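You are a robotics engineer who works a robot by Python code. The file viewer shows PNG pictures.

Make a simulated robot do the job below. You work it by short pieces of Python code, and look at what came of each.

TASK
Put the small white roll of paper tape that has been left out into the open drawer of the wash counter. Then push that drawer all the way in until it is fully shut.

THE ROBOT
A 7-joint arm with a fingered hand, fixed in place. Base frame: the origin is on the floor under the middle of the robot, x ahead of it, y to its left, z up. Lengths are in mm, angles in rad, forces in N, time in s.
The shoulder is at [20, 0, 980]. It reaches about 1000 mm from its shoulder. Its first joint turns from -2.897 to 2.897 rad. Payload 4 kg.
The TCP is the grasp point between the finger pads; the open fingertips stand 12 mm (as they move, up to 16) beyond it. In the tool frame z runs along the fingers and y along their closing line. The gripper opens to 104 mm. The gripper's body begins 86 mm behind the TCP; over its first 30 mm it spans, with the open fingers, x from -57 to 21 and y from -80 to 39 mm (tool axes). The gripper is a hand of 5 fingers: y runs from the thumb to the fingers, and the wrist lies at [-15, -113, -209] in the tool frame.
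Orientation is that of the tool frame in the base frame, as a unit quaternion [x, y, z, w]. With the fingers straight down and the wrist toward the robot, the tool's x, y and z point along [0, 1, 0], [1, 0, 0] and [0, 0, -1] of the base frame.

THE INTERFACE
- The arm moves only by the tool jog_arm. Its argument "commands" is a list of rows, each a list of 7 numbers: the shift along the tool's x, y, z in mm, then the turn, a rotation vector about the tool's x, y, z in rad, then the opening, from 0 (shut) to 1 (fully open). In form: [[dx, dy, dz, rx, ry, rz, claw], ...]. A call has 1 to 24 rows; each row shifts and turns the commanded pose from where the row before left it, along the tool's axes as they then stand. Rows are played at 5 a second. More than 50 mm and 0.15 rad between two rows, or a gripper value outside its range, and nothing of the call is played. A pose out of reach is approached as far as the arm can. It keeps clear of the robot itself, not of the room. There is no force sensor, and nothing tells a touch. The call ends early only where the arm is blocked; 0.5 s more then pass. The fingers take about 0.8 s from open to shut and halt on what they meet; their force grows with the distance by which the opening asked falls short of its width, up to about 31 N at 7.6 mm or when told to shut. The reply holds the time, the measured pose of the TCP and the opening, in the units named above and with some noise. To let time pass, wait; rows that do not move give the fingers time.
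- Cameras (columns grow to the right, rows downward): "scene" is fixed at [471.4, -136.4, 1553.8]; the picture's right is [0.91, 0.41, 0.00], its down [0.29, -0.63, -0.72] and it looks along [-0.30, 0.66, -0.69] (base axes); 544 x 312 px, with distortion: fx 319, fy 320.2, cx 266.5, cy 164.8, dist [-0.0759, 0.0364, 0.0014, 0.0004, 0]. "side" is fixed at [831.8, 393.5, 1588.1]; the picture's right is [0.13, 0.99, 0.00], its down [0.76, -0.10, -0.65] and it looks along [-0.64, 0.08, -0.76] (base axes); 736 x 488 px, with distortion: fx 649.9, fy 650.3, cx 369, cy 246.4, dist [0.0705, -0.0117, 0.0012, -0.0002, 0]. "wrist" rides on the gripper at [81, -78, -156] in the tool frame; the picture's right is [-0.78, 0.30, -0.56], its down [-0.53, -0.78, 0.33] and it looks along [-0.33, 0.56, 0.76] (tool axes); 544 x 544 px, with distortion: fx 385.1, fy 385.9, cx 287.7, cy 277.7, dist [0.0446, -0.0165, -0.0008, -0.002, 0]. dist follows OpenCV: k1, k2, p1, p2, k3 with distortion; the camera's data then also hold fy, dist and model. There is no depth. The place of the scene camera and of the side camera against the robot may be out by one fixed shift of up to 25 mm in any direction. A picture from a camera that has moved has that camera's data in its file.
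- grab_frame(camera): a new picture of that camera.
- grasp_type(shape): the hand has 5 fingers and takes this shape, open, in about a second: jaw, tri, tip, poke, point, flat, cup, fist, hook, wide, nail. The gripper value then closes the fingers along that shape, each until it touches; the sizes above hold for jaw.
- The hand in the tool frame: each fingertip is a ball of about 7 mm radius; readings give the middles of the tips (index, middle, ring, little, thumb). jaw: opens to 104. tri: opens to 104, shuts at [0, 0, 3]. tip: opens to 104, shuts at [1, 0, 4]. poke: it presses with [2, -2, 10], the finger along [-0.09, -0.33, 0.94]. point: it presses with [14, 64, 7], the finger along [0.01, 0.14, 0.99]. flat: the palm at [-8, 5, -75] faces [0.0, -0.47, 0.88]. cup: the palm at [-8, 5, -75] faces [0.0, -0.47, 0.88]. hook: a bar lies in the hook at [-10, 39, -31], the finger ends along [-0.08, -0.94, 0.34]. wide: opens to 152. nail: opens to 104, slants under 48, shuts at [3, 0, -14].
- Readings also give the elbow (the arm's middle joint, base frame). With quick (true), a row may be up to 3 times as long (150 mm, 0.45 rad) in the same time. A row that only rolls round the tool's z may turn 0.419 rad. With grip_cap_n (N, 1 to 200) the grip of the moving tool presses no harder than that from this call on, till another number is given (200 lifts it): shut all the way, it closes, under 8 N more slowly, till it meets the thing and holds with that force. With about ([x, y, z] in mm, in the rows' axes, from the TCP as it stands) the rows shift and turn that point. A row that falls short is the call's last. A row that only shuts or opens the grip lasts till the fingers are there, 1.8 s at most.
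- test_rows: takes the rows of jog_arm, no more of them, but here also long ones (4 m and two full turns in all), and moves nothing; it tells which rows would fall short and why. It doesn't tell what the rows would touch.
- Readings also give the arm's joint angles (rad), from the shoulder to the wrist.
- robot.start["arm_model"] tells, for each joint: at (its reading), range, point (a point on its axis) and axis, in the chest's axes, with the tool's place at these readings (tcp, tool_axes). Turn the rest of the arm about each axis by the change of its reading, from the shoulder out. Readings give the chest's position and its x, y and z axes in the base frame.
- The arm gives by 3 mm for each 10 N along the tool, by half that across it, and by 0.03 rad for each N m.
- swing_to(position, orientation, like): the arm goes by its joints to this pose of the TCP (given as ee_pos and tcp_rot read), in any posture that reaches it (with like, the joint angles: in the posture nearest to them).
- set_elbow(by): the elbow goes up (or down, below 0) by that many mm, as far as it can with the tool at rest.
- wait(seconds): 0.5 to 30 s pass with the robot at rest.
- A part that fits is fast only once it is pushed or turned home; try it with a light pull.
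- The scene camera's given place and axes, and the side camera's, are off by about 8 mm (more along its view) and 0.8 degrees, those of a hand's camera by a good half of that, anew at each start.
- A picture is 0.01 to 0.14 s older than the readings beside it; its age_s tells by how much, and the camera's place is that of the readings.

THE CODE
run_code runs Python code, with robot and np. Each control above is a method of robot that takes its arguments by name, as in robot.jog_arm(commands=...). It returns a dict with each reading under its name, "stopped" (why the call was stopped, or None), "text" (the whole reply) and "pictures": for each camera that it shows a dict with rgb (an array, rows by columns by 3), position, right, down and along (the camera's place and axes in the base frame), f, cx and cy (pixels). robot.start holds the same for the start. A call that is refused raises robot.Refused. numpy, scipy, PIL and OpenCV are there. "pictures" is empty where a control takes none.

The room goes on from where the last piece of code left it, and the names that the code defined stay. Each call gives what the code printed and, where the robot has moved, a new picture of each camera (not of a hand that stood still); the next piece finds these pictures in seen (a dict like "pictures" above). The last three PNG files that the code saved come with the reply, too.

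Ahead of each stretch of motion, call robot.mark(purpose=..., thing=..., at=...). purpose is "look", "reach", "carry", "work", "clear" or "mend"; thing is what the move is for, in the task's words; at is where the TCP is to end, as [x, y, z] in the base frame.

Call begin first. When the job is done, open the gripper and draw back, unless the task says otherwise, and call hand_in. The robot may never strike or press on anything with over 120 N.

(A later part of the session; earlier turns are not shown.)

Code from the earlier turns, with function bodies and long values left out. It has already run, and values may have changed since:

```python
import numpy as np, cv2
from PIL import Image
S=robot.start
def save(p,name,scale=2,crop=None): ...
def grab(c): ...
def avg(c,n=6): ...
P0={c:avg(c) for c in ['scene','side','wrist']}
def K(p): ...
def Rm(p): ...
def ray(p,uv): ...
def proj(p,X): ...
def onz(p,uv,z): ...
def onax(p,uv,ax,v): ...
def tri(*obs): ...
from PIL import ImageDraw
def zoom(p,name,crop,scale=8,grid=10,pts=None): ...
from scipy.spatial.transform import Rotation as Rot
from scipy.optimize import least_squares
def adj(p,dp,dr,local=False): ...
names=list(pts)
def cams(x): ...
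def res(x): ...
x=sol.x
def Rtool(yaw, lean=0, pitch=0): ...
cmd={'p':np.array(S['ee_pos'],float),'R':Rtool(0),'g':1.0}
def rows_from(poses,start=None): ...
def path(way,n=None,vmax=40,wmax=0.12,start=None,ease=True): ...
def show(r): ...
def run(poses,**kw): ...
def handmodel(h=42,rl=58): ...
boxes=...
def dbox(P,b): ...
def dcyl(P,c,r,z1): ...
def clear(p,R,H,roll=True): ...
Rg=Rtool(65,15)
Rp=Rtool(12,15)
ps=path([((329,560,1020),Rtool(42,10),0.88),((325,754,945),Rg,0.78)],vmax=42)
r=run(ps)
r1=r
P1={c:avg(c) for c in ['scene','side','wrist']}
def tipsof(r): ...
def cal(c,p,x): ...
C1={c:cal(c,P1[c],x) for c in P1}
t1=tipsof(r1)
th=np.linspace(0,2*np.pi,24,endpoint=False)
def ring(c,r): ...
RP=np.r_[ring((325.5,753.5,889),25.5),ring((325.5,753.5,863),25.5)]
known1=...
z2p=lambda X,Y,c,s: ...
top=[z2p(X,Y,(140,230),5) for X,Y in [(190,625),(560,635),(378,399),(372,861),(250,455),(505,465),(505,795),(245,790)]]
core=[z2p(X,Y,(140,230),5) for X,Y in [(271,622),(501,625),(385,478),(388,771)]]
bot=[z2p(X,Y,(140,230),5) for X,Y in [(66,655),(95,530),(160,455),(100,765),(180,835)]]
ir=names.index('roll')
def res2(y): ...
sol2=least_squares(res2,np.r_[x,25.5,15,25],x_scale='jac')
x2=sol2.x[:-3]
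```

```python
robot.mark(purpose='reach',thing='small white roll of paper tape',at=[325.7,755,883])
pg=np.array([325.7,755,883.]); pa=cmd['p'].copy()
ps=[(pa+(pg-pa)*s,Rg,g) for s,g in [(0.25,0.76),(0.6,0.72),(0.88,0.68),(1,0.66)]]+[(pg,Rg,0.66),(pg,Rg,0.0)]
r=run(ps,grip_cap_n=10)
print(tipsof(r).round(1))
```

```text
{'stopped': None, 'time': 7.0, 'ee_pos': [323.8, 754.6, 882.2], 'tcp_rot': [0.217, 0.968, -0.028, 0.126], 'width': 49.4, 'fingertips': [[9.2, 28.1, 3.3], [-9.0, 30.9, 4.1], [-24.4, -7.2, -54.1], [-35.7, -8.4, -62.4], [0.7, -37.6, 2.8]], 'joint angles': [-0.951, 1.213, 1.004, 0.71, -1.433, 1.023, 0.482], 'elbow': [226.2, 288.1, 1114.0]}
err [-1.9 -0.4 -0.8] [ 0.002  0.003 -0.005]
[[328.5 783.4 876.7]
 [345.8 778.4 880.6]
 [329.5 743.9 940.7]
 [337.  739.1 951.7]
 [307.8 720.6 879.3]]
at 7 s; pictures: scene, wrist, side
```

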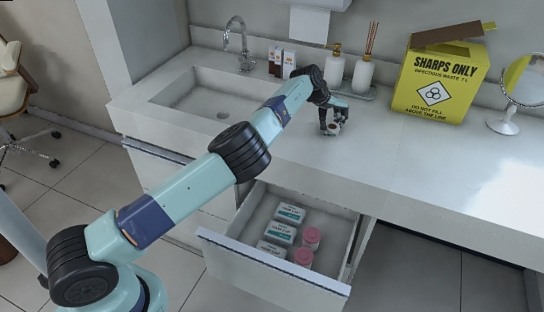

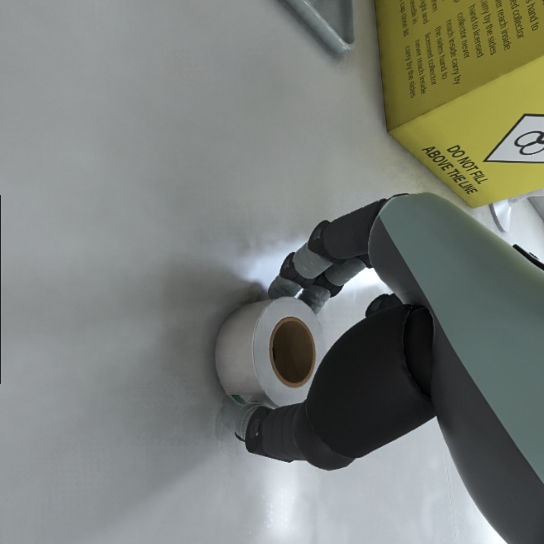

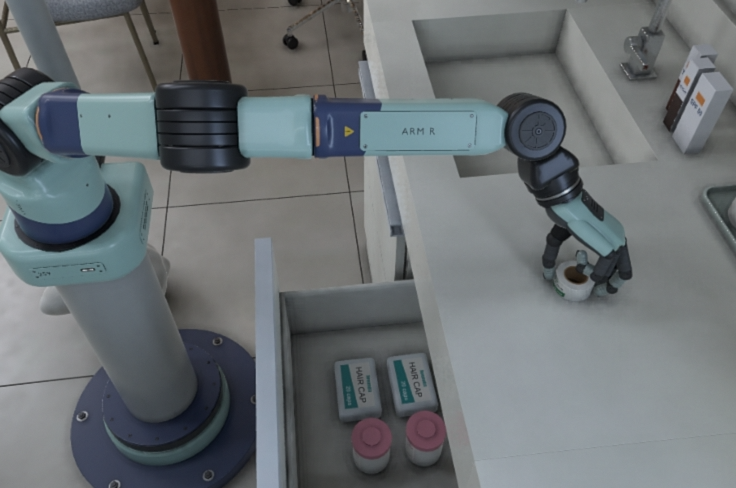

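```python
r2=r; x=x2
P2={c:avg(c,3) for c in ['scene','side','wrist']}; C2={c:cal(c,P2[c],x) for c in P2}
core2=tri((C2['wrist'],(293,352)),(C2['side'],(576,275)))
print('roll top now',onz(C2['wrist'],(293,352),892.4),core2)
def handtri(h=36):
    sp=[]
    def cap(a,b,r1,r2=None,n=4):
        r2=r2 or r1
        for t in np.linspace(0,1,n): sp.append([*(np.array(a)*(1-t)+np.array(b)*t),r1*(1-t)+r2*t])
    d=(59-h)*0.4
    for tip,pip,mcp in [((8,h,4),(11,55-d,-32),(13,28,-75)),((-9,h,4),(-9,64-d,-30),(-9,30,-75)),((-24,-7,-54),(-27,28,-30),(-28,28,-77)),((-36,-8,-62),(-44,20,-40),(-47,22,-80))]:
        cap(tip,pip,7.5,10);cap(pip,mcp,10,11)
    cap((-40,10,-85),(-35,-50,-130),18);cap((5,12,-85),(3,-50,-130),18)
    cap((0,-h-3,3),(0,-55+d,-25),9,11);cap((0,-55+d,-25),(0,-50,-60),11,15);cap((0,-50,-60),(3,-45,-95),15,20)
    cap((-15,-71,-153),(-15,-113,-209),35,50)
    sp.append([85,-85,-166,22]);sp.append([85,-100,-190,8])
    return np.array(sp)
H=handtri(40)
boxes['counter']=((-600,560,732),(1200,1150,867))
Rr=Rot.from_quat(r2['tcp_rot']).as_matrix(); Pw=H[:,:3]@Rr.T+r2['ee_pos']
def overlay(p,name,crop,scale,Pw,rad):
    im=Image.fromarray(p['rgb']).crop(crop); im=im.resize((im.width*scale,im.height*scale),Image.BICUBIC); d=ImageDraw.Draw(im)
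    for X,rr in zip(Pw,rad):
        u,v=proj(p,X); s=rr*p['f']/((X-p['position'])@p['along'])*scale
        a=(u-crop[0]+.5)*scale;b=(v-crop[1]+.5)*scale; d.ellipse([a-s,b-s,a+s,b+s],outline='lime')
    im.save(name)
overlay(C2['side'],'a.png',(460,70,680,320),4,Pw,H[:,3])
way=[((330,745,930),Rtool(63,15),0),((366,560,945),Rtool(38,15),0),((390,420,880),Rtool(16,15),0),((394,398,760),Rp,0)]
ps=path(way,vmax=40)
for q in ps:
    c=clear(q[0],q[1],H,roll=False); k=min(c,key=c.get); print(q[0].round(0),k,round(c[k]))
for X,Y in [(392,392),(400,395),(405,398),(410,400)]:
  for z in (455,560,650,700):
    print(X,Y,z,{k:round(v) for k,v in clear(np.array([X,Y,z*1.]),Rp,H).items() if v<50})
```

```text
roll top now [323.217 752.769 892.4  ] (array([324.526, 753.186, 891.359]), [0.27673521903230947, 0.27673521903207726])
[327. 754. 900.] counter 19
[329. 747. 928.] counter 48
[335. 727. 935.] counter 55
[342. 692. 940.] counter 59
[350. 647. 943.] counter 62
[359. 600. 944.] counter 64
[366. 559. 945.] counter 65
[373. 519. 939.] counter 60
[380. 476. 924.] counter 71
[386. 441. 903.] counter 95
[390. 420. 879.] counter 106
[392. 409. 850.] counter 109
[393. 401. 811.] counter 77
[394. 398. 777.] counter 53
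[394. 398. 760.] counter 43
392 392 455 {'front': 32, 'panel': 29, 'inwall': 18, 'R': 31, 'jar1': 16}
392 392 560 {'front': 36, 'panel': 29, 'inwall': 29, 'R': 33, 'counter': 50, 'jar1': 36}
392 392 650 {'front': 29, 'panel': 29, 'counter': 41}
392 392 700 {'front': 40, 'panel': 40, 'counter': 41}
400 395 455 {'front': 35, 'panel': 32, 'inwall': 21, 'R': 23, 'jar1': 13}
400 395 560 {'front': 39, 'panel': 32, 'inwall': 32, 'R': 26, 'counter': 47, 'jar1': 37}
400 395 650 {'front': 32, 'panel': 32, 'counter': 38}
400 395 700 {'front': 43, 'panel': 43, 'counter': 38}
405 398 455 {'front': 38, 'panel': 35, 'inwall': 24, 'R': 18, 'jar1': 10}
405 398 560 {'front': 42, 'panel': 35, 'inwall': 35, 'R': 21, 'counter': 44, 'jar1': 37}
405 398 650 {'front': 35, 'panel': 35, 'counter': 35}
405 398 700 {'front': 46, 'panel': 46, 'counter': 35}
410 400 455 {'front': 40, 'panel': 37, 'inwall': 26, 'R': 13, 'jar1': 9}
410 400 560 {'front': 44, 'panel': 37, 'inwall': 37, 'R': 17, 'counter': 43, 'jar1': 38}
410 400 650 {'front': 37, 'panel': 37, 'counter': 33}
410 400 700 {'front': 48, 'panel': 48, 'counter': 33}
at 7 s; pictures: a.png
```

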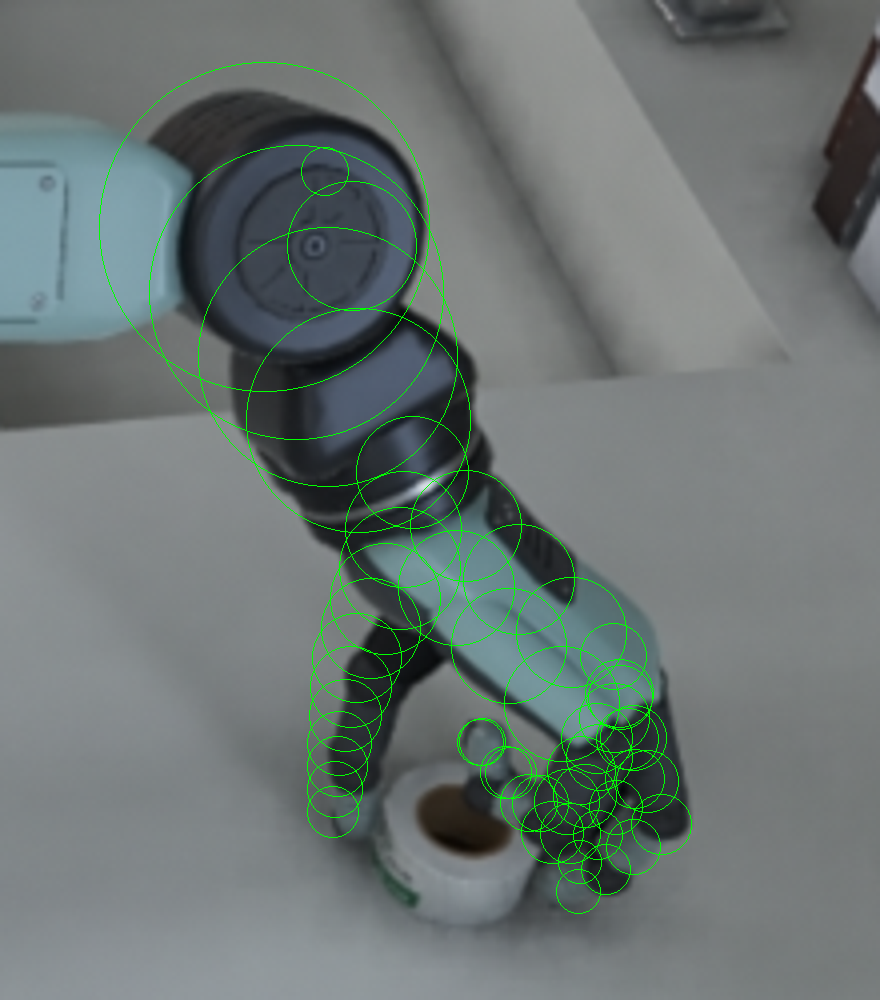

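```python
robot.mark(purpose='carry',thing='small white roll of paper tape',at=[395,393,455])
way=[((328,748,925),Rtool(64,15),0),((366,560,940),Rtool(38,15),0),((390,422,875),Rtool(16,15),0),((395,398,735),Rp,0)]
ps=path(way,vmax=38)
print([round(np.linalg.norm(q[:3])) for q in rows_from(ps)], min(min(clear(q[0],q[1],H,roll=False).values()) for q in ps))
r=run(ps)
```

```text
[16, 26, 20, 35, 44, 46, 42, 38, 43, 42, 34, 27, 34, 40, 33, 16] 18.76030771478031
{'stopped': None, 'time': 10.7, 'ee_pos': [391.9, 397.4, 733.7], 'tcp_rot': [0.624, 0.77, -0.084, 0.101], 'width': 45.2, 'fingertips': [[9.2, 28.1, 3.3], [-9.2, 28.1, 3.8], [-24.7, -3.7, -66.3], [-36.7, -5.5, -70.9], [0.8, -34.1, 2.3]], 'joint angles': [-0.482, 0.934, 0.728, 1.752, -1.618, 1.1, 1.81], 'elbow': [292.0, 141.4, 1206.5]}
err [-3.1 -0.6 -1.3] [-0.002  0.003 -0.001]
at 11 s; pictures: scene, wrist, side
```

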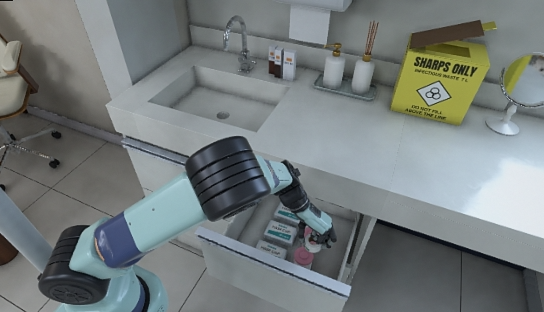

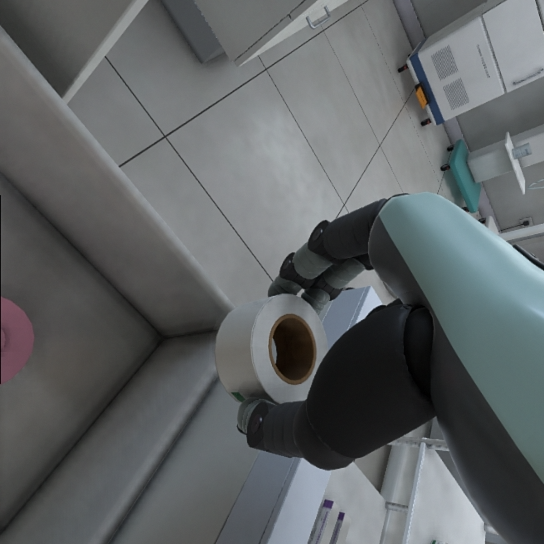

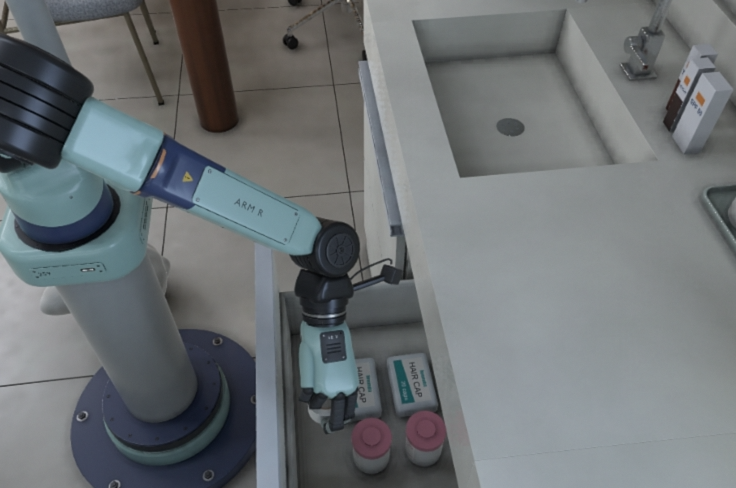

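```python
r3=r
P3={c:avg(c,5) for c in ['scene','side','wrist']}; C3={c:cal(c,P3[c],x) for c in P3}; C0={c:cal(c,P0[c],x) for c in P0}
sc,sd,wr=C0['scene'],C0['side'],C0['wrist']
for z in (430,440,450):
    print(z,'LF',onz(sd,(290.5,334),z).round(0),onz(sd,(421,321),z).round(0),'scene L',onz(sc,(265.5,190.5),z).round(0),onz(sc,(237,239),z).round(0),'RB',onz(sc,(353.5,220.5),z).round(0),'w0 RF',onz(wr,(101.3,324.8),z).round(0),'w3 RF',onz(C3['wrist'],(162,337),z).round(0),onz(C3['wrist'],(2,174),z).round(0))
print(tri((wr,(101.3,324.8)),(C3['wrist'],(162,337))))
Q=np.array([[488,337,440],[488,437,440],[388,337,440],[392,392,440],[529,296,704],[529,325,704],[400,325,704],[400,296,704]])
zoom(P3['wrist'],'a.png',(0,150,400,544),3,grid=20,pts=proj(C3['wrist'],np.r_[Q,ring((354,472,513),35)]))
zoom(P3['side'],'b.png',(250,200,460,488),4,pts=proj(C3['side'],tipsof(r3)))
```

```text
430 LF [ 72. 337. 430.] [ 72. 615. 430.] scene L [ 72. 767. 430.] [ 74. 480. 430.] RB [487. 766. 430.] w0 RF [492. 336. 430.] w3 RF [494. 336. 430.] [494. 567. 430.]
440 LF [ 78. 337. 440.] [ 78. 614. 440.] scene L [ 76. 759. 440.] [ 77. 475. 440.] RB [487. 758. 440.] w0 RF [489. 336. 440.] w3 RF [489. 340. 440.] [490. 566. 440.]
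450 LF [ 85. 338. 450.] [ 85. 612. 450.] scene L [ 79. 750. 450.] [ 81. 469. 450.] RB [487. 750. 450.] w0 RF [486. 336. 450.] w3 RF [485. 343. 450.] [485. 564. 450.]
(array([492.126, 336.357, 431.763]), [0.8571155443540939, 0.8571155443540418])
at 11 s; pictures: a.png, b.png
```

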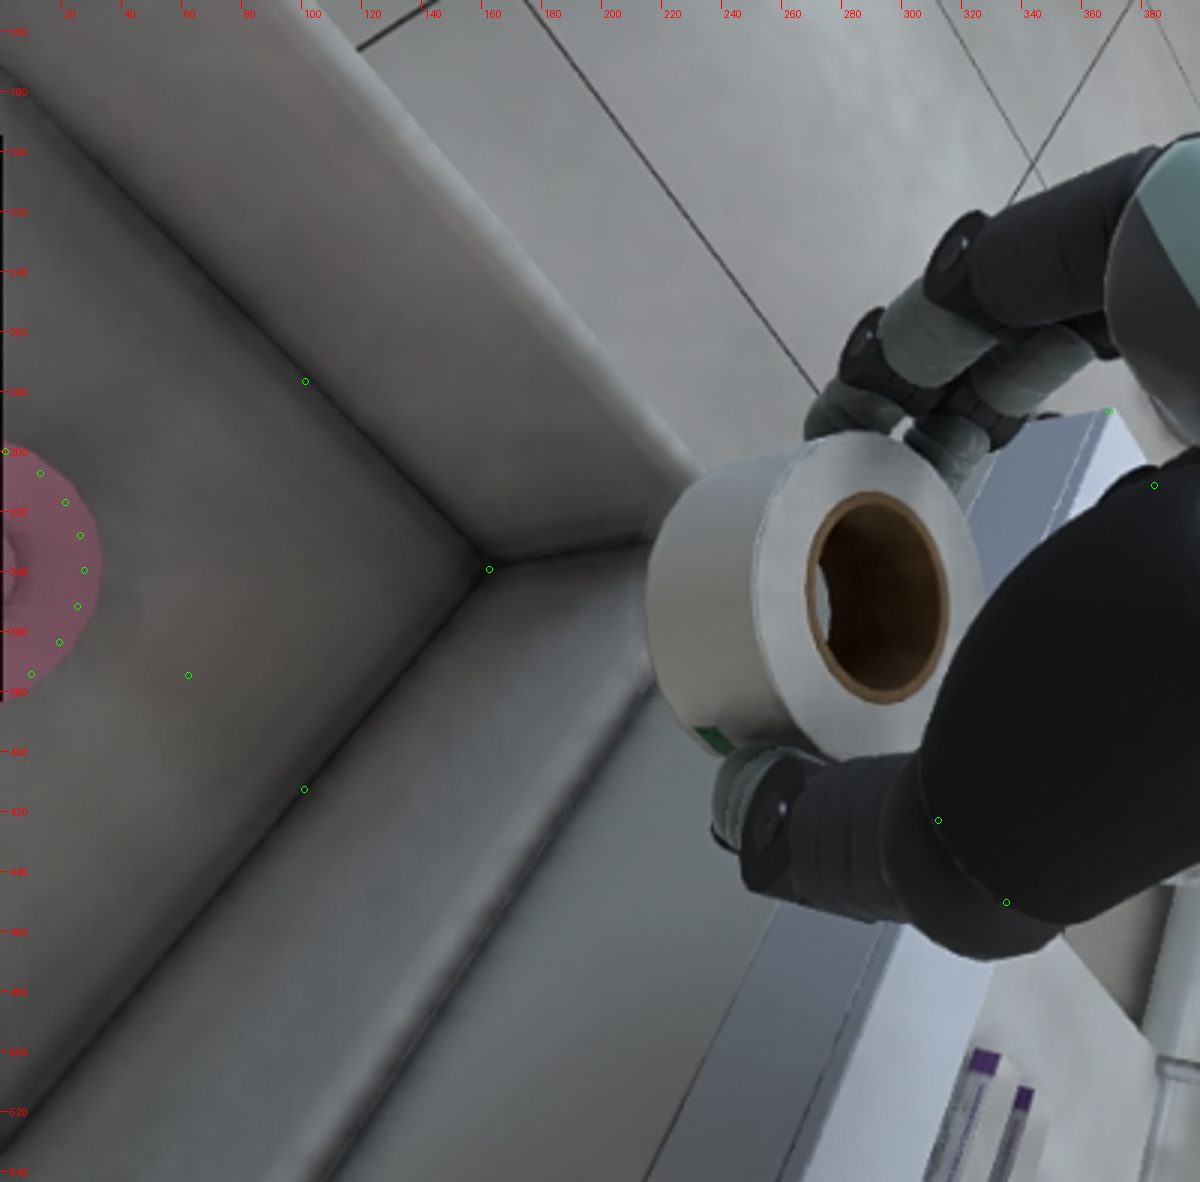

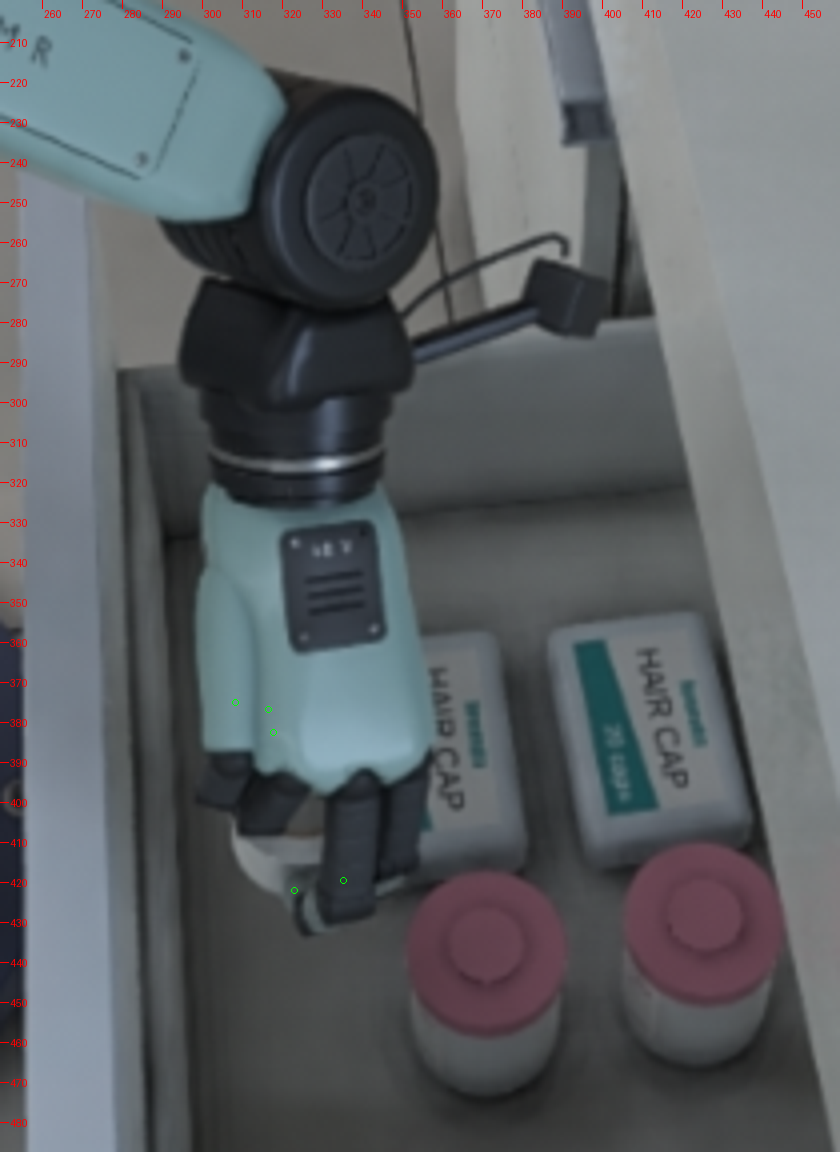

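```python
robot.mark(purpose='carry',thing='small white roll of paper tape',at=[396,393,455])
ps=path([((397,396,515),Rp,0)],vmax=38)
print([round(np.linalg.norm(q[:3])) for q in rows_from(ps)])
r=run(ps)
```

```text
[12, 27, 35, 35, 35, 35, 27, 12]
{'stopped': None, 'time': 12.7, 'ee_pos': [394.4, 396.4, 514.3], 'tcp_rot': [0.623, 0.771, -0.084, 0.102], 'width': 44.7, 'fingertips': [[9.2, 28.1, 3.3], [-9.4, 27.4, 3.4], [-24.7, -3.7, -66.3], [-36.7, -5.5, -70.9], [0.3, -33.6, 2.9]], 'joint angles': [-0.613, 1.407, 0.522, 1.525, -1.951, 1.014, 2.098], 'elbow': [329.6, 215.6, 1042.0]}
err [-2.6  0.4 -0.7] [-0.004  0.002  0.002]
at 13 s; pictures: scene, wrist, side
```

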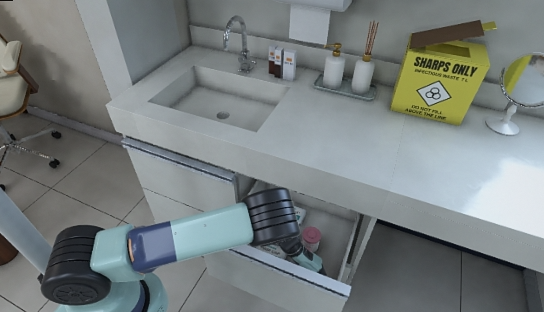

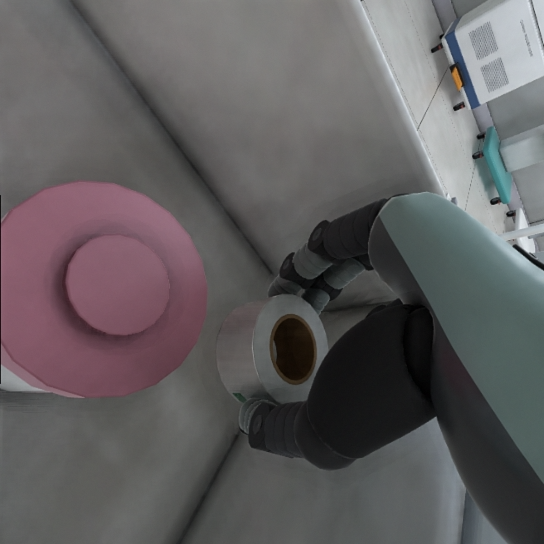

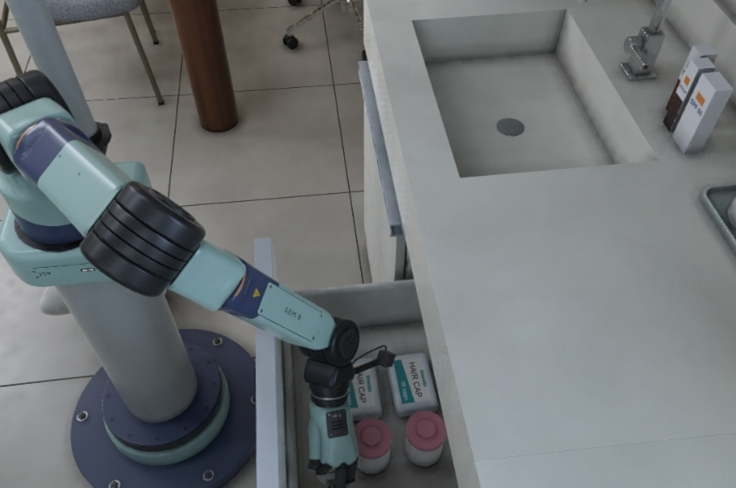

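```python
r4=r
P4={c:avg(c,5) for c in ['scene','side','wrist']}; C4={c:cal(c,P4[c],x) for c in P4}
from scipy.ndimage import map_coordinates,gaussian_filter
def darkline(p,a,b,n=14,w=6):
    g=gaussian_filter(p['rgb'].astype(float).mean(2),1.0); a=np.array(a,float);b=np.array(b,float)
    t=(b-a)/np.linalg.norm(b-a); nn=np.array([-t[1],t[0]]); out=[]
    s=np.arange(-w,w+.01,.25)
    for k in np.linspace(0,1,n):
        c=a+(b-a)*k
        v=np.mean([map_coordinates(g,[(c+j*t)[1]+s*nn[1],(c+j*t)[0]+s*nn[0]],order=1) for j in range(-3,4)],0)
        out.append(c+s[v.argmin()]*nn)
    return np.array(out)
def plane(p,L):
    D=np.array([ray(p,uv)[1] for uv in L]); n=np.linalg.svd(D)[2][-1]; return n,n@p['position']
L={'R3':(C3['wrist'],darkline(P3['wrist'],(10,181),(150,324))),'R4':(C4['wrist'],darkline(P4['wrist'],(100,45),(262,257))),'R0':(wr,darkline(P0['wrist'],(8,277),(92,320),w=4)),
'F3':(C3['wrist'],darkline(P3['wrist'],(150,351),(12,519))),'F4':(C4['wrist'],darkline(P4['wrist'],(234,445),(186,535)))}
for z in (428,432,436,440,444):
    print(z,{k:np.mean([onz(p,uv,z)[0 if k[0]=='R' else 1] for uv in l]).round(1) for k,(p,l) in L.items()})
print('jar knob',tri((C4['wrist'],(118.5,284.5)),(sd,(371.1,435.5)),(sc,(303.4,254.2))))
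print('jar rim',[onz(C4['wrist'],uv,514).round(0) for uv in [(207,290),(95,182),(90,398),(175,365)]])
zoom(P4['wrist'],'a.png',(0,0,400,544),2,grid=20,pts=np.r_[L['R4'][1],L['F4'][1]])
zoom(P4['side'],'b.png',(220,240,460,488),4)
zoom(P4['scene'],'c.png',(200,170,380,312),6)
am=S['arm_model']
def fk(q):
    T=np.eye(4); Ts=[]
    for i in range(7):
        a=np.array(am['axis'][i]);a=a/np.linalg.norm(a);p=np.array(am['point'][i])+[0,0,980]
        Ts.append((T[:3,:3]@p+T[:3,3],T[:3,:3]@a))
        M=np.eye(4);M[:3,:3]=Rot.from_rotvec(a*(q[i]-am['at'][i])).as_matrix();M[:3,3]=p-M[:3,:3]@p;T=T@M
    return Ts,T[:3,:3]@(np.array(am['tcp'])+[0,0,980])+T[:3,3],T[:3,:3]@np.array(am['tool_axes']).T
Ts,tp,TR=fk(r4['joint angles']); print(tp); 
for a in Ts: print(a[0].round(0),a[1].round(2))
```

```text
428 {'R3': np.float64(495.4), 'R4': np.float64(501.7), 'R0': np.float64(491.7), 'F3': np.float64(332.1), 'F4': np.float64(326.7)}
432 {'R3': np.float64(493.6), 'R4': np.float64(498.0), 'R0': np.float64(490.5), 'F3': np.float64(333.5), 'F4': np.float64(329.7)}
436 {'R3': np.float64(491.8), 'R4': np.float64(494.2), 'R0': np.float64(489.3), 'F3': np.float64(335.0), 'F4': np.float64(332.8)}
440 {'R3': np.float64(489.9), 'R4': np.float64(490.4), 'R0': np.float64(488.1), 'F3': np.float64(336.5), 'F4': np.float64(335.8)}
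444 {'R3': np.float64(488.1), 'R4': np.float64(486.7), 'R0': np.float64(486.9), 'F3': np.float64(338.0), 'F4': np.float64(338.9)}
jar knob (array([354.974, 470.884, 523.502]), [0.5612450888661243, 0.8011926096266812, 0.4860251122164346])
jar rim [array([385., 443., 514.]), array([379., 499., 514.]), array([328., 449., 514.]), array([354., 434., 514.])]
[394.861 395.516 514.134]
[ 20.   0. 790.] [ 0.  0. -1.]
[ 20.   0. 980.] [-0.58  0.82  0.  ]
[112.  65. 999.] [0.81 0.57 0.16]
[ 327.  216. 1042.] [-0.57  0.66  0.49]
[310. 278. 939.] [-0.13  0.51 -0.85]
[276. 411. 720.] [-0.55 -0.75 -0.37]
[320. 406. 666.] [ 0.63 -0.08 -0.77]
at 13 s; pictures: a.png, b.png, c.png
```

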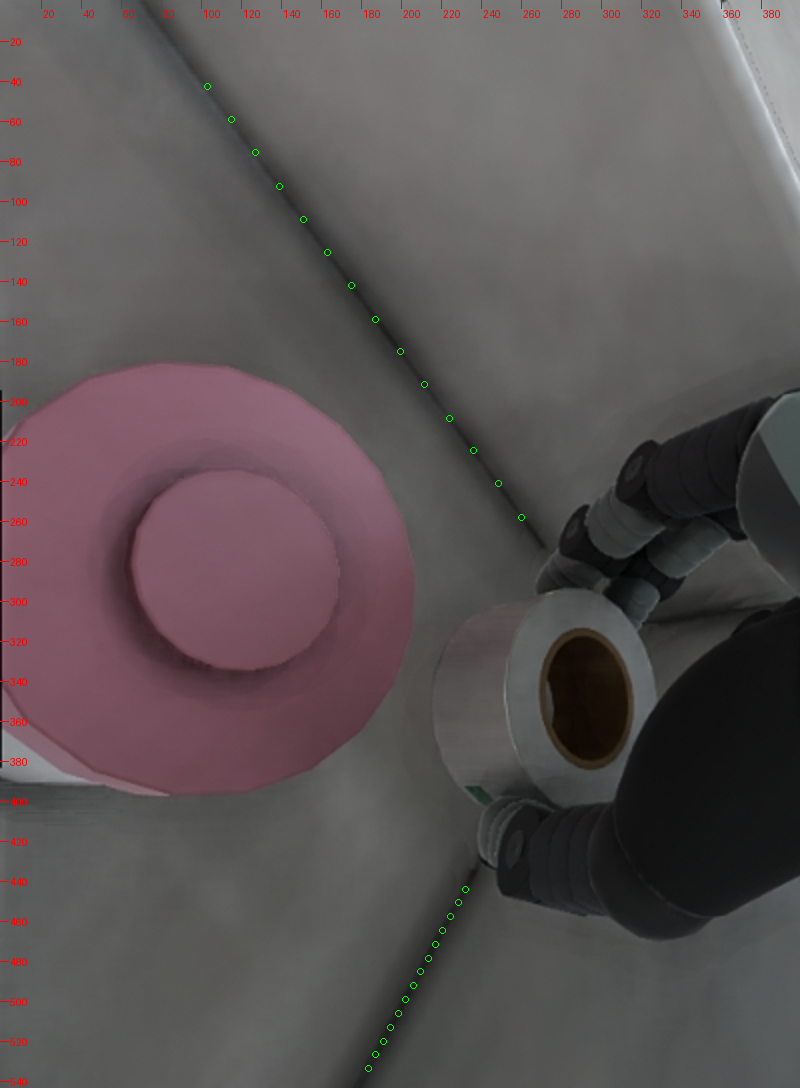

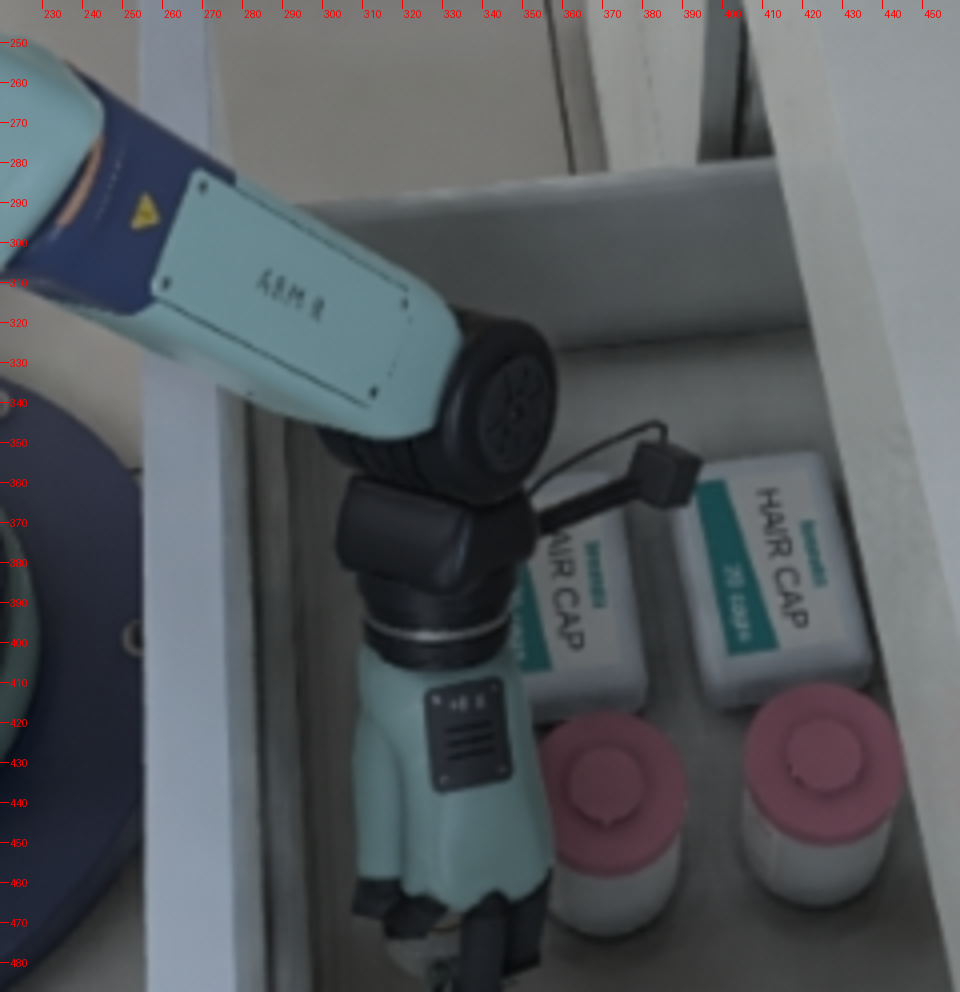

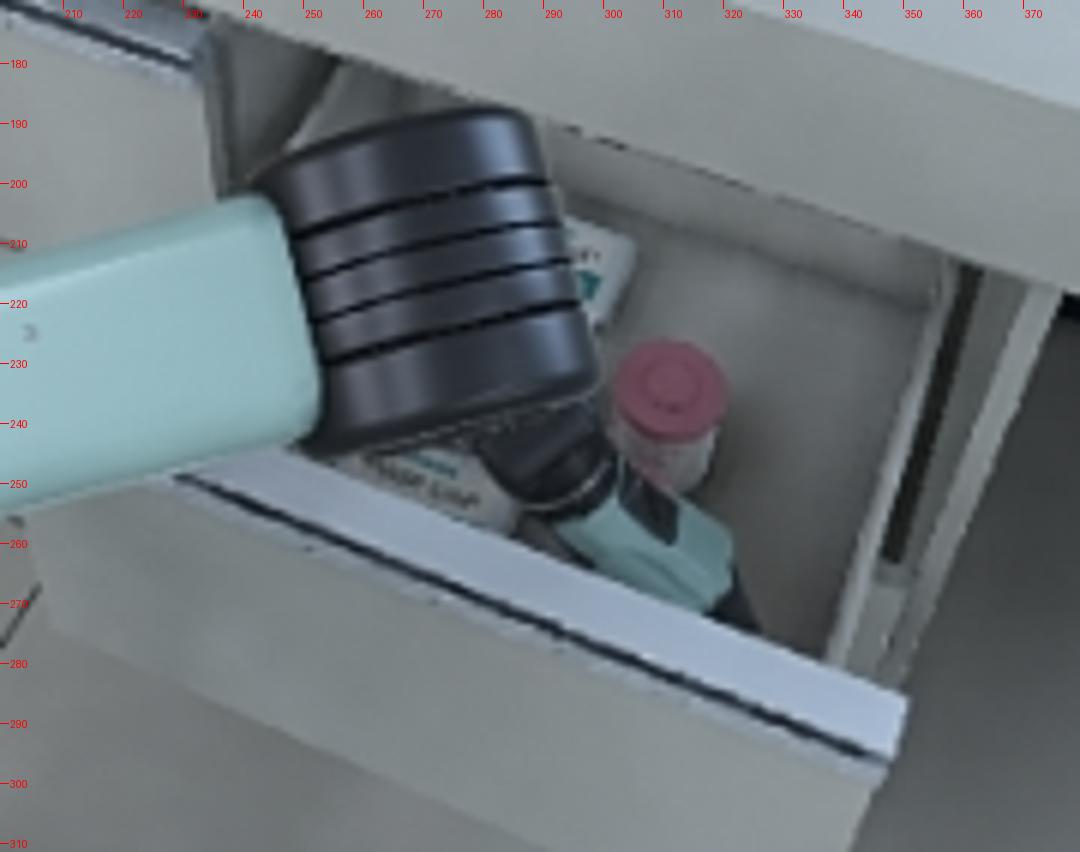

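```python
def coreell(p,box):
    im=p['rgb'].astype(float); sub=im[box[1]:box[3],box[0]:box[2]]
    s=cv2.resize(sub,None,fx=4,fy=4,interpolation=cv2.INTER_CUBIC)
    m=((s[...,0]-s[...,2])/(s.sum(2)+30)>0.06).astype(np.uint8)
    cs,_=cv2.findContours(m,cv2.RETR_EXTERNAL,cv2.CHAIN_APPROX_NONE); c=max(cs,key=len)
    h=cv2.convexHull(c)[:,0,:]/4+np.array(box[:2])-.375
    return h
def fitroll(C,P,r,box):
    h=coreell(P,box); O=np.array(C['position']); D=np.array([ray(C,uv)[1] for uv in h])
    def f(y):
        n=np.array([y[3],y[4],1]);n/=np.linalg.norm(n); t=((y[:3]-O)@n)/(D@n); return np.linalg.norm(O+D*t[:,None]-y[:3],axis=1)-16.3
    s=least_squares(f,np.r_[np.array(r['ee_pos'])+[0,0,10],0,0]); Rr=Rot.from_quat(r['tcp_rot']).as_matrix()
    n=np.r_[s.x[3:],1];n/=np.linalg.norm(n)
    print(cv2.fitEllipse(h.astype(np.float32)),'tool pos',(Rr.T@(s.x[:3]-r['ee_pos'])).round(1),'dz',(s.x[:3]-r['ee_pos']).round(1),'n',n.round(3),'ntool',(Rr.T@n).round(3),np.std(s.fun).round(2))
for C,P,rr in [(C2,P2,r2),(C3,P3,r3),(C4,P4,r4)]: fitroll(C['wrist'],P['wrist'],rr,(258,305,325,395))
for X,Y in [(396,394),(398,393),(400,392)]:
    print(X,Y,{k:round(v) for k,v in clear(np.array([X,Y,457.]),Rp,H).items() if v<50})
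```

```text
((291.8722229003906, 351.5873107910156), (45.41239929199219, 70.45146179199219), 175.04574584960938) tool pos [-5.   0.8 -5.7] dz [ 3.4 -0.8  6.8] n [0.009 0.004 1.   ] ntool [-0.262  0.008 -0.965] 0.03
((291.8568115234375, 348.8284912109375), (46.784053802490234, 70.65199279785156), 173.38174438476562) tool pos [-3.   1.6 -8.7] dz [ 1.7 -0.3  9.2] n [0.005 0.029 1.   ] ntool [-0.234  0.008 -0.972] 0.04
((292.5820007324219, 348.8843078613281), (46.278873443603516, 70.86691284179688), 173.2611083984375) tool pos [-4.7  1.5 -6.7] dz [ 2.  -2.4  7.6] n [0.015 0.023 1.   ] ntool [-0.243  0.017 -0.97 ] 0.04
396 394 {'front': 34, 'panel': 31, 'inwall': 20, 'R': 27, 'jar1': 15}
398 393 {'front': 33, 'panel': 30, 'inwall': 19, 'R': 25, 'jar1': 16}
400 392 {'front': 32, 'panel': 29, 'inwall': 18, 'R': 23, 'jar1': 17}
at 13 s; pictures: none, as the robot has not moved
```

```python
robot.mark(purpose='carry',thing='small white roll of paper tape',at=[400,393.5,457])
pa=cmd['p'].copy(); pb=np.array([400,393.5,457.])
ps=[(pa+(pb-pa)*s,Rp,0.0) for s in (0.2,0.5,0.75,0.9,0.97,1)]
r=run(ps); r5=r
P5={c:avg(c,4) for c in ['scene','side','wrist']}; C5={c:cal(c,P5[c],x) for c in P5}
fitroll(C5['wrist'],P5['wrist'],r5,(258,305,325,395))
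save(P5['wrist'],'a.png',3,(130,200,400,500))
```

```text
{'stopped': None, 'time': 14.2, 'ee_pos': [398.4, 394.3, 456.1], 'tcp_rot': [0.623, 0.771, -0.084, 0.101], 'width': 44.7, 'fingertips': [[9.2, 28.1, 3.3], [-9.4, 27.4, 3.4], [-24.7, -3.7, -66.3], [-36.7, -5.5, -70.9], [0.3, -33.6, 2.9]], 'joint angles': [-0.642, 1.536, 0.478, 1.41, -2.002, 0.976, 2.135], 'elbow': [323.3, 228.2, 991.7]}
err [-1.6  0.8 -0.9] [-0.002  0.003  0.002]
((282.964599609375, 346.41534423828125), (70.71463012695312, 106.9149398803711), 20.7723331451416) tool pos [ 25.2 -25.9 -56.9] dz [-33.3  32.9  48.4] n [-0.259 -0.202  0.944] ntool [-0.384 -0.3   -0.873] 0.68
at 14 s; pictures: scene, wrist, side, a.png
```

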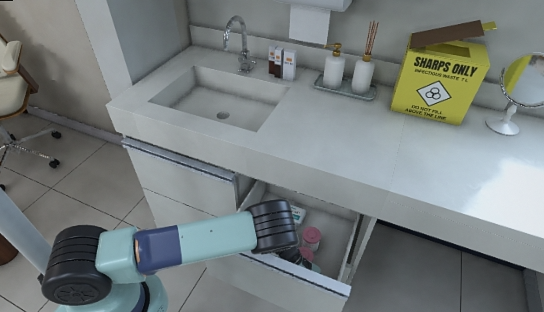

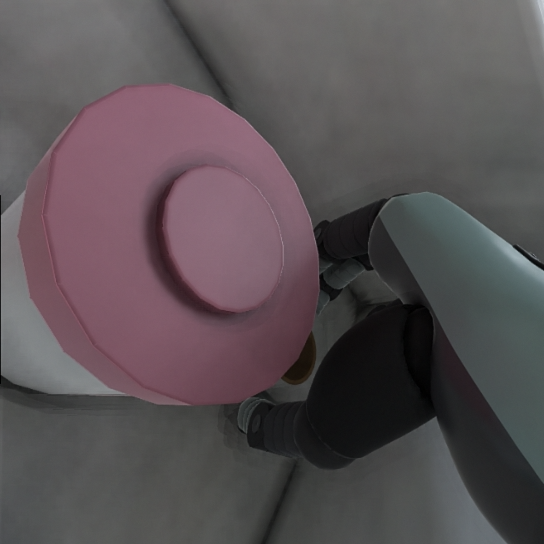

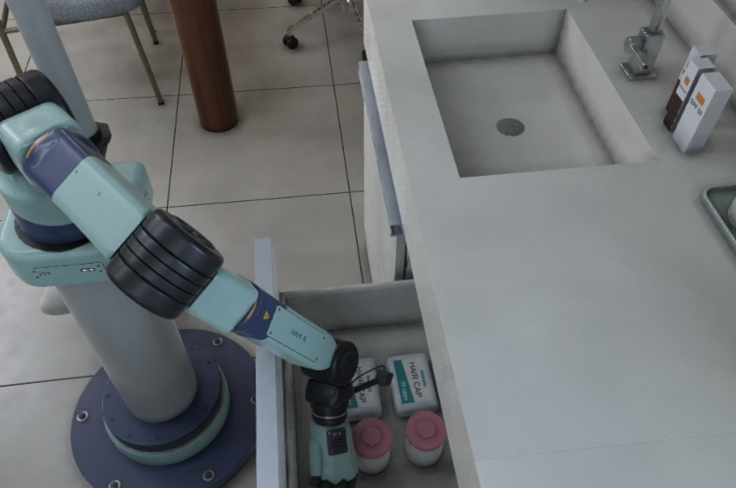

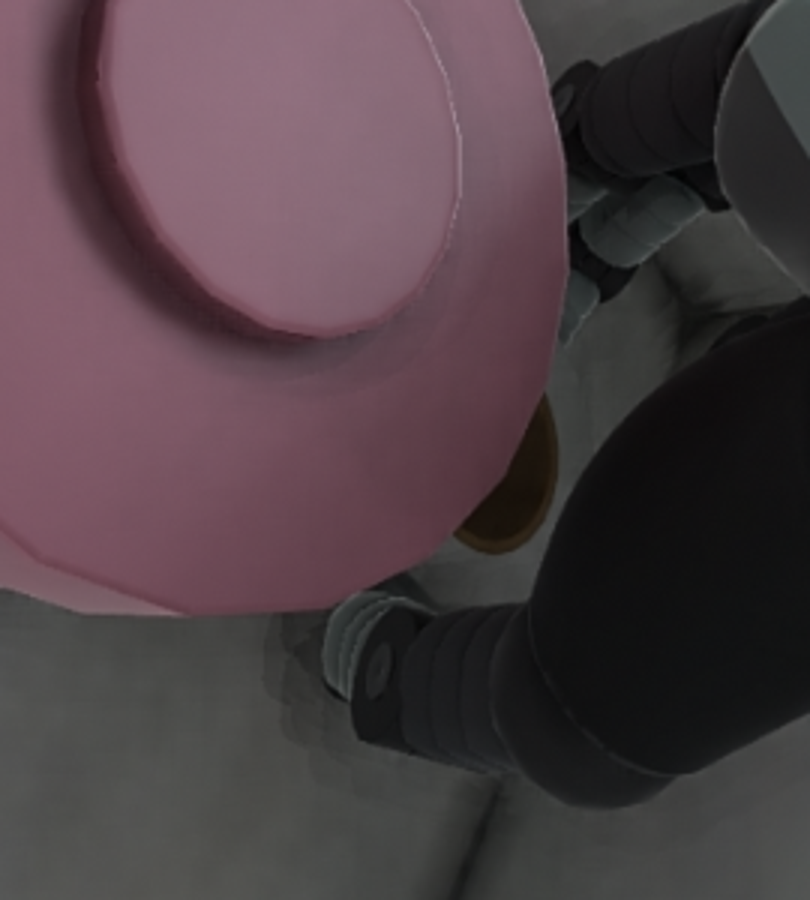

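```python
L['R5']=(C5['wrist'],darkline(P5['wrist'],(170,8),(226,95),w=7)); L['F5']=(C5['wrist'],darkline(P5['wrist'],(293,470),(268,536)))
for z in (434,437,440,443,446):
    print(z,{k:float(np.mean([onz(p,uv,z)[0 if k[0]=='R' else 1] for uv in l]).round(1)) for k,(p,l) in L.items()})
print(tri((C5['wrist'],(222.5,239)),(C4['wrist'],(118.5,284.5))))
def enh(p,crop,s=4,gain=1):
    im=Image.fromarray(np.clip(p['rgb'].astype(float)*gain,0,255).astype(np.uint8)).crop(crop); return im.resize((im.width*s,im.height*s),Image.BICUBIC)
a=enh(P5['wrist'],(190,290,350,480),4,2.2); b=enh(P2['wrist'],(190,290,350,480),4,1.2); c=enh(P4['wrist'],(190,290,350,480),4,1.8)
o=Image.new('RGB',(a.width*3,a.height)); o.paste(a,(0,0)); o.paste(b,(a.width,0)); o.paste(c,(2*a.width,0)); o.save('a.png')
```

```text
434 {'R3': 492.7, 'R4': 496.1, 'R0': 489.9, 'F3': 334.3, 'F4': 331.3, 'R5': 499.5, 'F5': 328.9}
437 {'R3': 491.3, 'R4': 493.3, 'R0': 489.0, 'F3': 335.4, 'F4': 333.5, 'R5': 495.6, 'F5': 332.1}
440 {'R3': 489.9, 'R4': 490.4, 'R0': 488.1, 'F3': 336.5, 'F4': 335.8, 'R5': 491.7, 'F5': 335.2}
443 {'R3': 488.6, 'R4': 487.6, 'R0': 487.2, 'F3': 337.6, 'F4': 338.1, 'R5': 487.8, 'F5': 338.4}
446 {'R3': 487.2, 'R4': 484.8, 'R0': 486.3, 'F3': 338.8, 'F4': 340.4, 'R5': 483.9, 'F5': 341.6}
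(array([356.004, 470.427, 522.013]), [0.3736647849500756, 0.3736647849500243])
at 14 s; pictures: a.png
```

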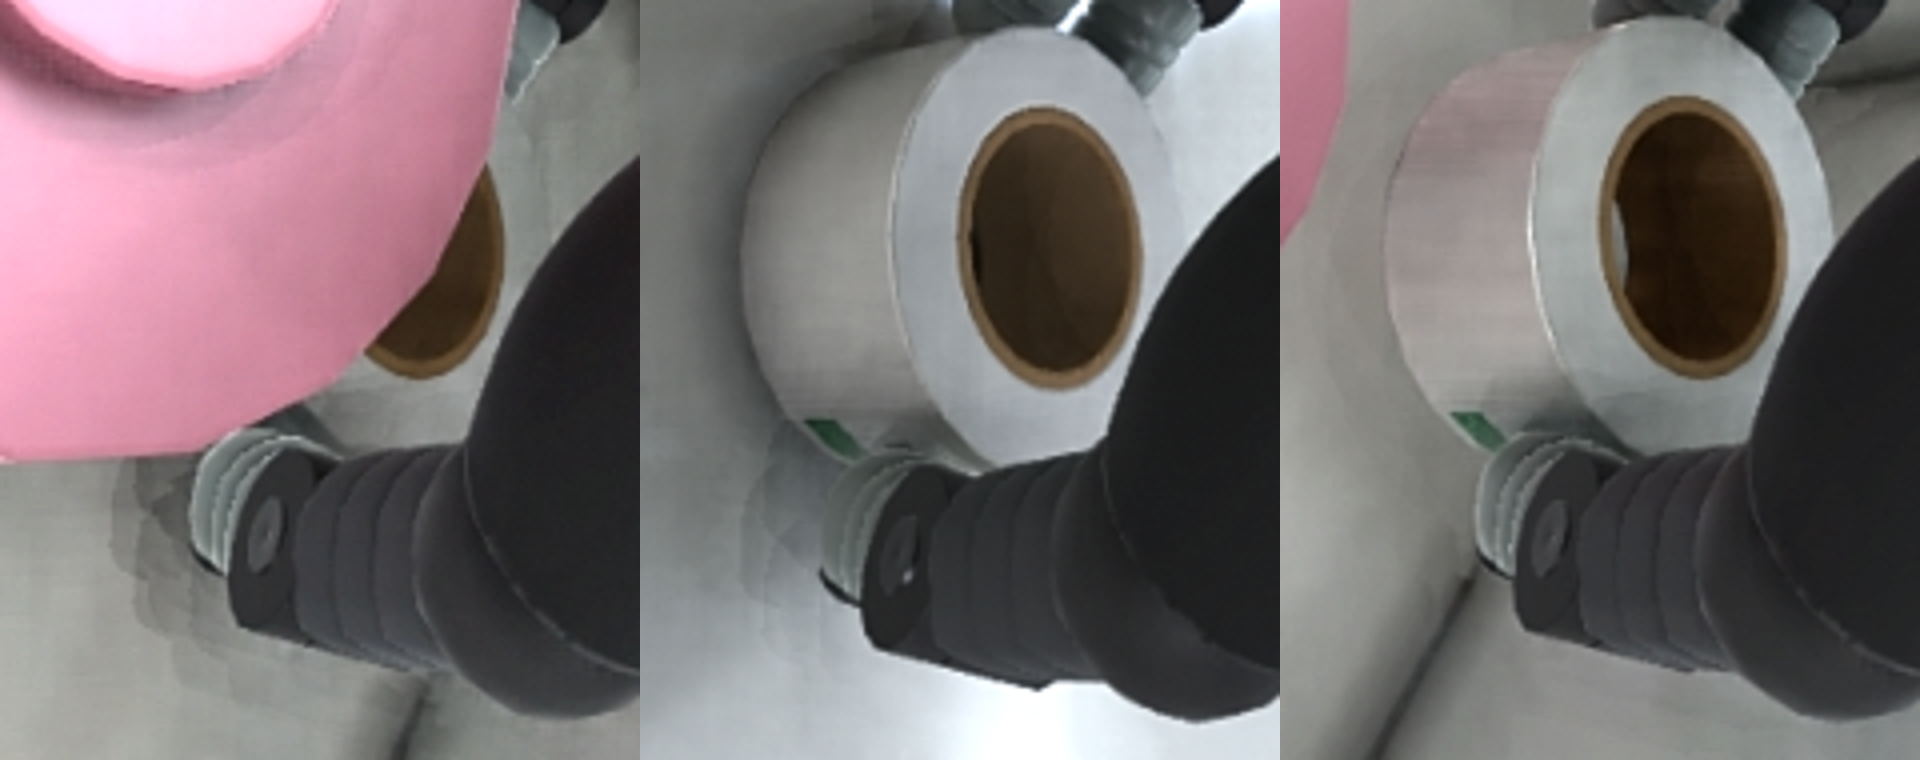

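```python
robot.mark(purpose='clear',thing='small white roll of paper tape',at=[398,397,745])
p5=cmd['p'].copy()
ps=[(p5,Rp,0.56),(p5,Rp,0.64),(p5,Rp,0.66)]
st=dict(p=p5,R=Rp,g=0.66)
ps+=path([((400,394.5,510),Rp,0.66),((398,397,745),Rp,0.66)],vmax=38,start=st)
print([round(np.linalg.norm(q[:3])) for q in rows_from(ps)])
r=run(ps); r6=r
```

```text
[0, 0, 0, 12, 26, 35, 35, 35, 35, 35, 35, 26, 12]
{'stopped': None, 'time': 18.1, 'ee_pos': [395.7, 395.0, 745.6], 'tcp_rot': [0.623, 0.771, -0.084, 0.101], 'width': 69.5, 'fingertips': [[9.2, 40.7, 3.4], [-9.3, 40.5, 5.0], [-24.9, -7.0, -54.6], [-36.0, -9.8, -62.2], [0.0, -42.0, 3.2]], 'joint angles': [-0.468, 0.911, 0.74, 1.756, -1.602, 1.1, 1.787], 'elbow': [286.2, 133.4, 1213.5]}
err [-2.3 -2.   0.6] [-0.002  0.003  0.002]
at 18 s; pictures: scene, wrist, side
```

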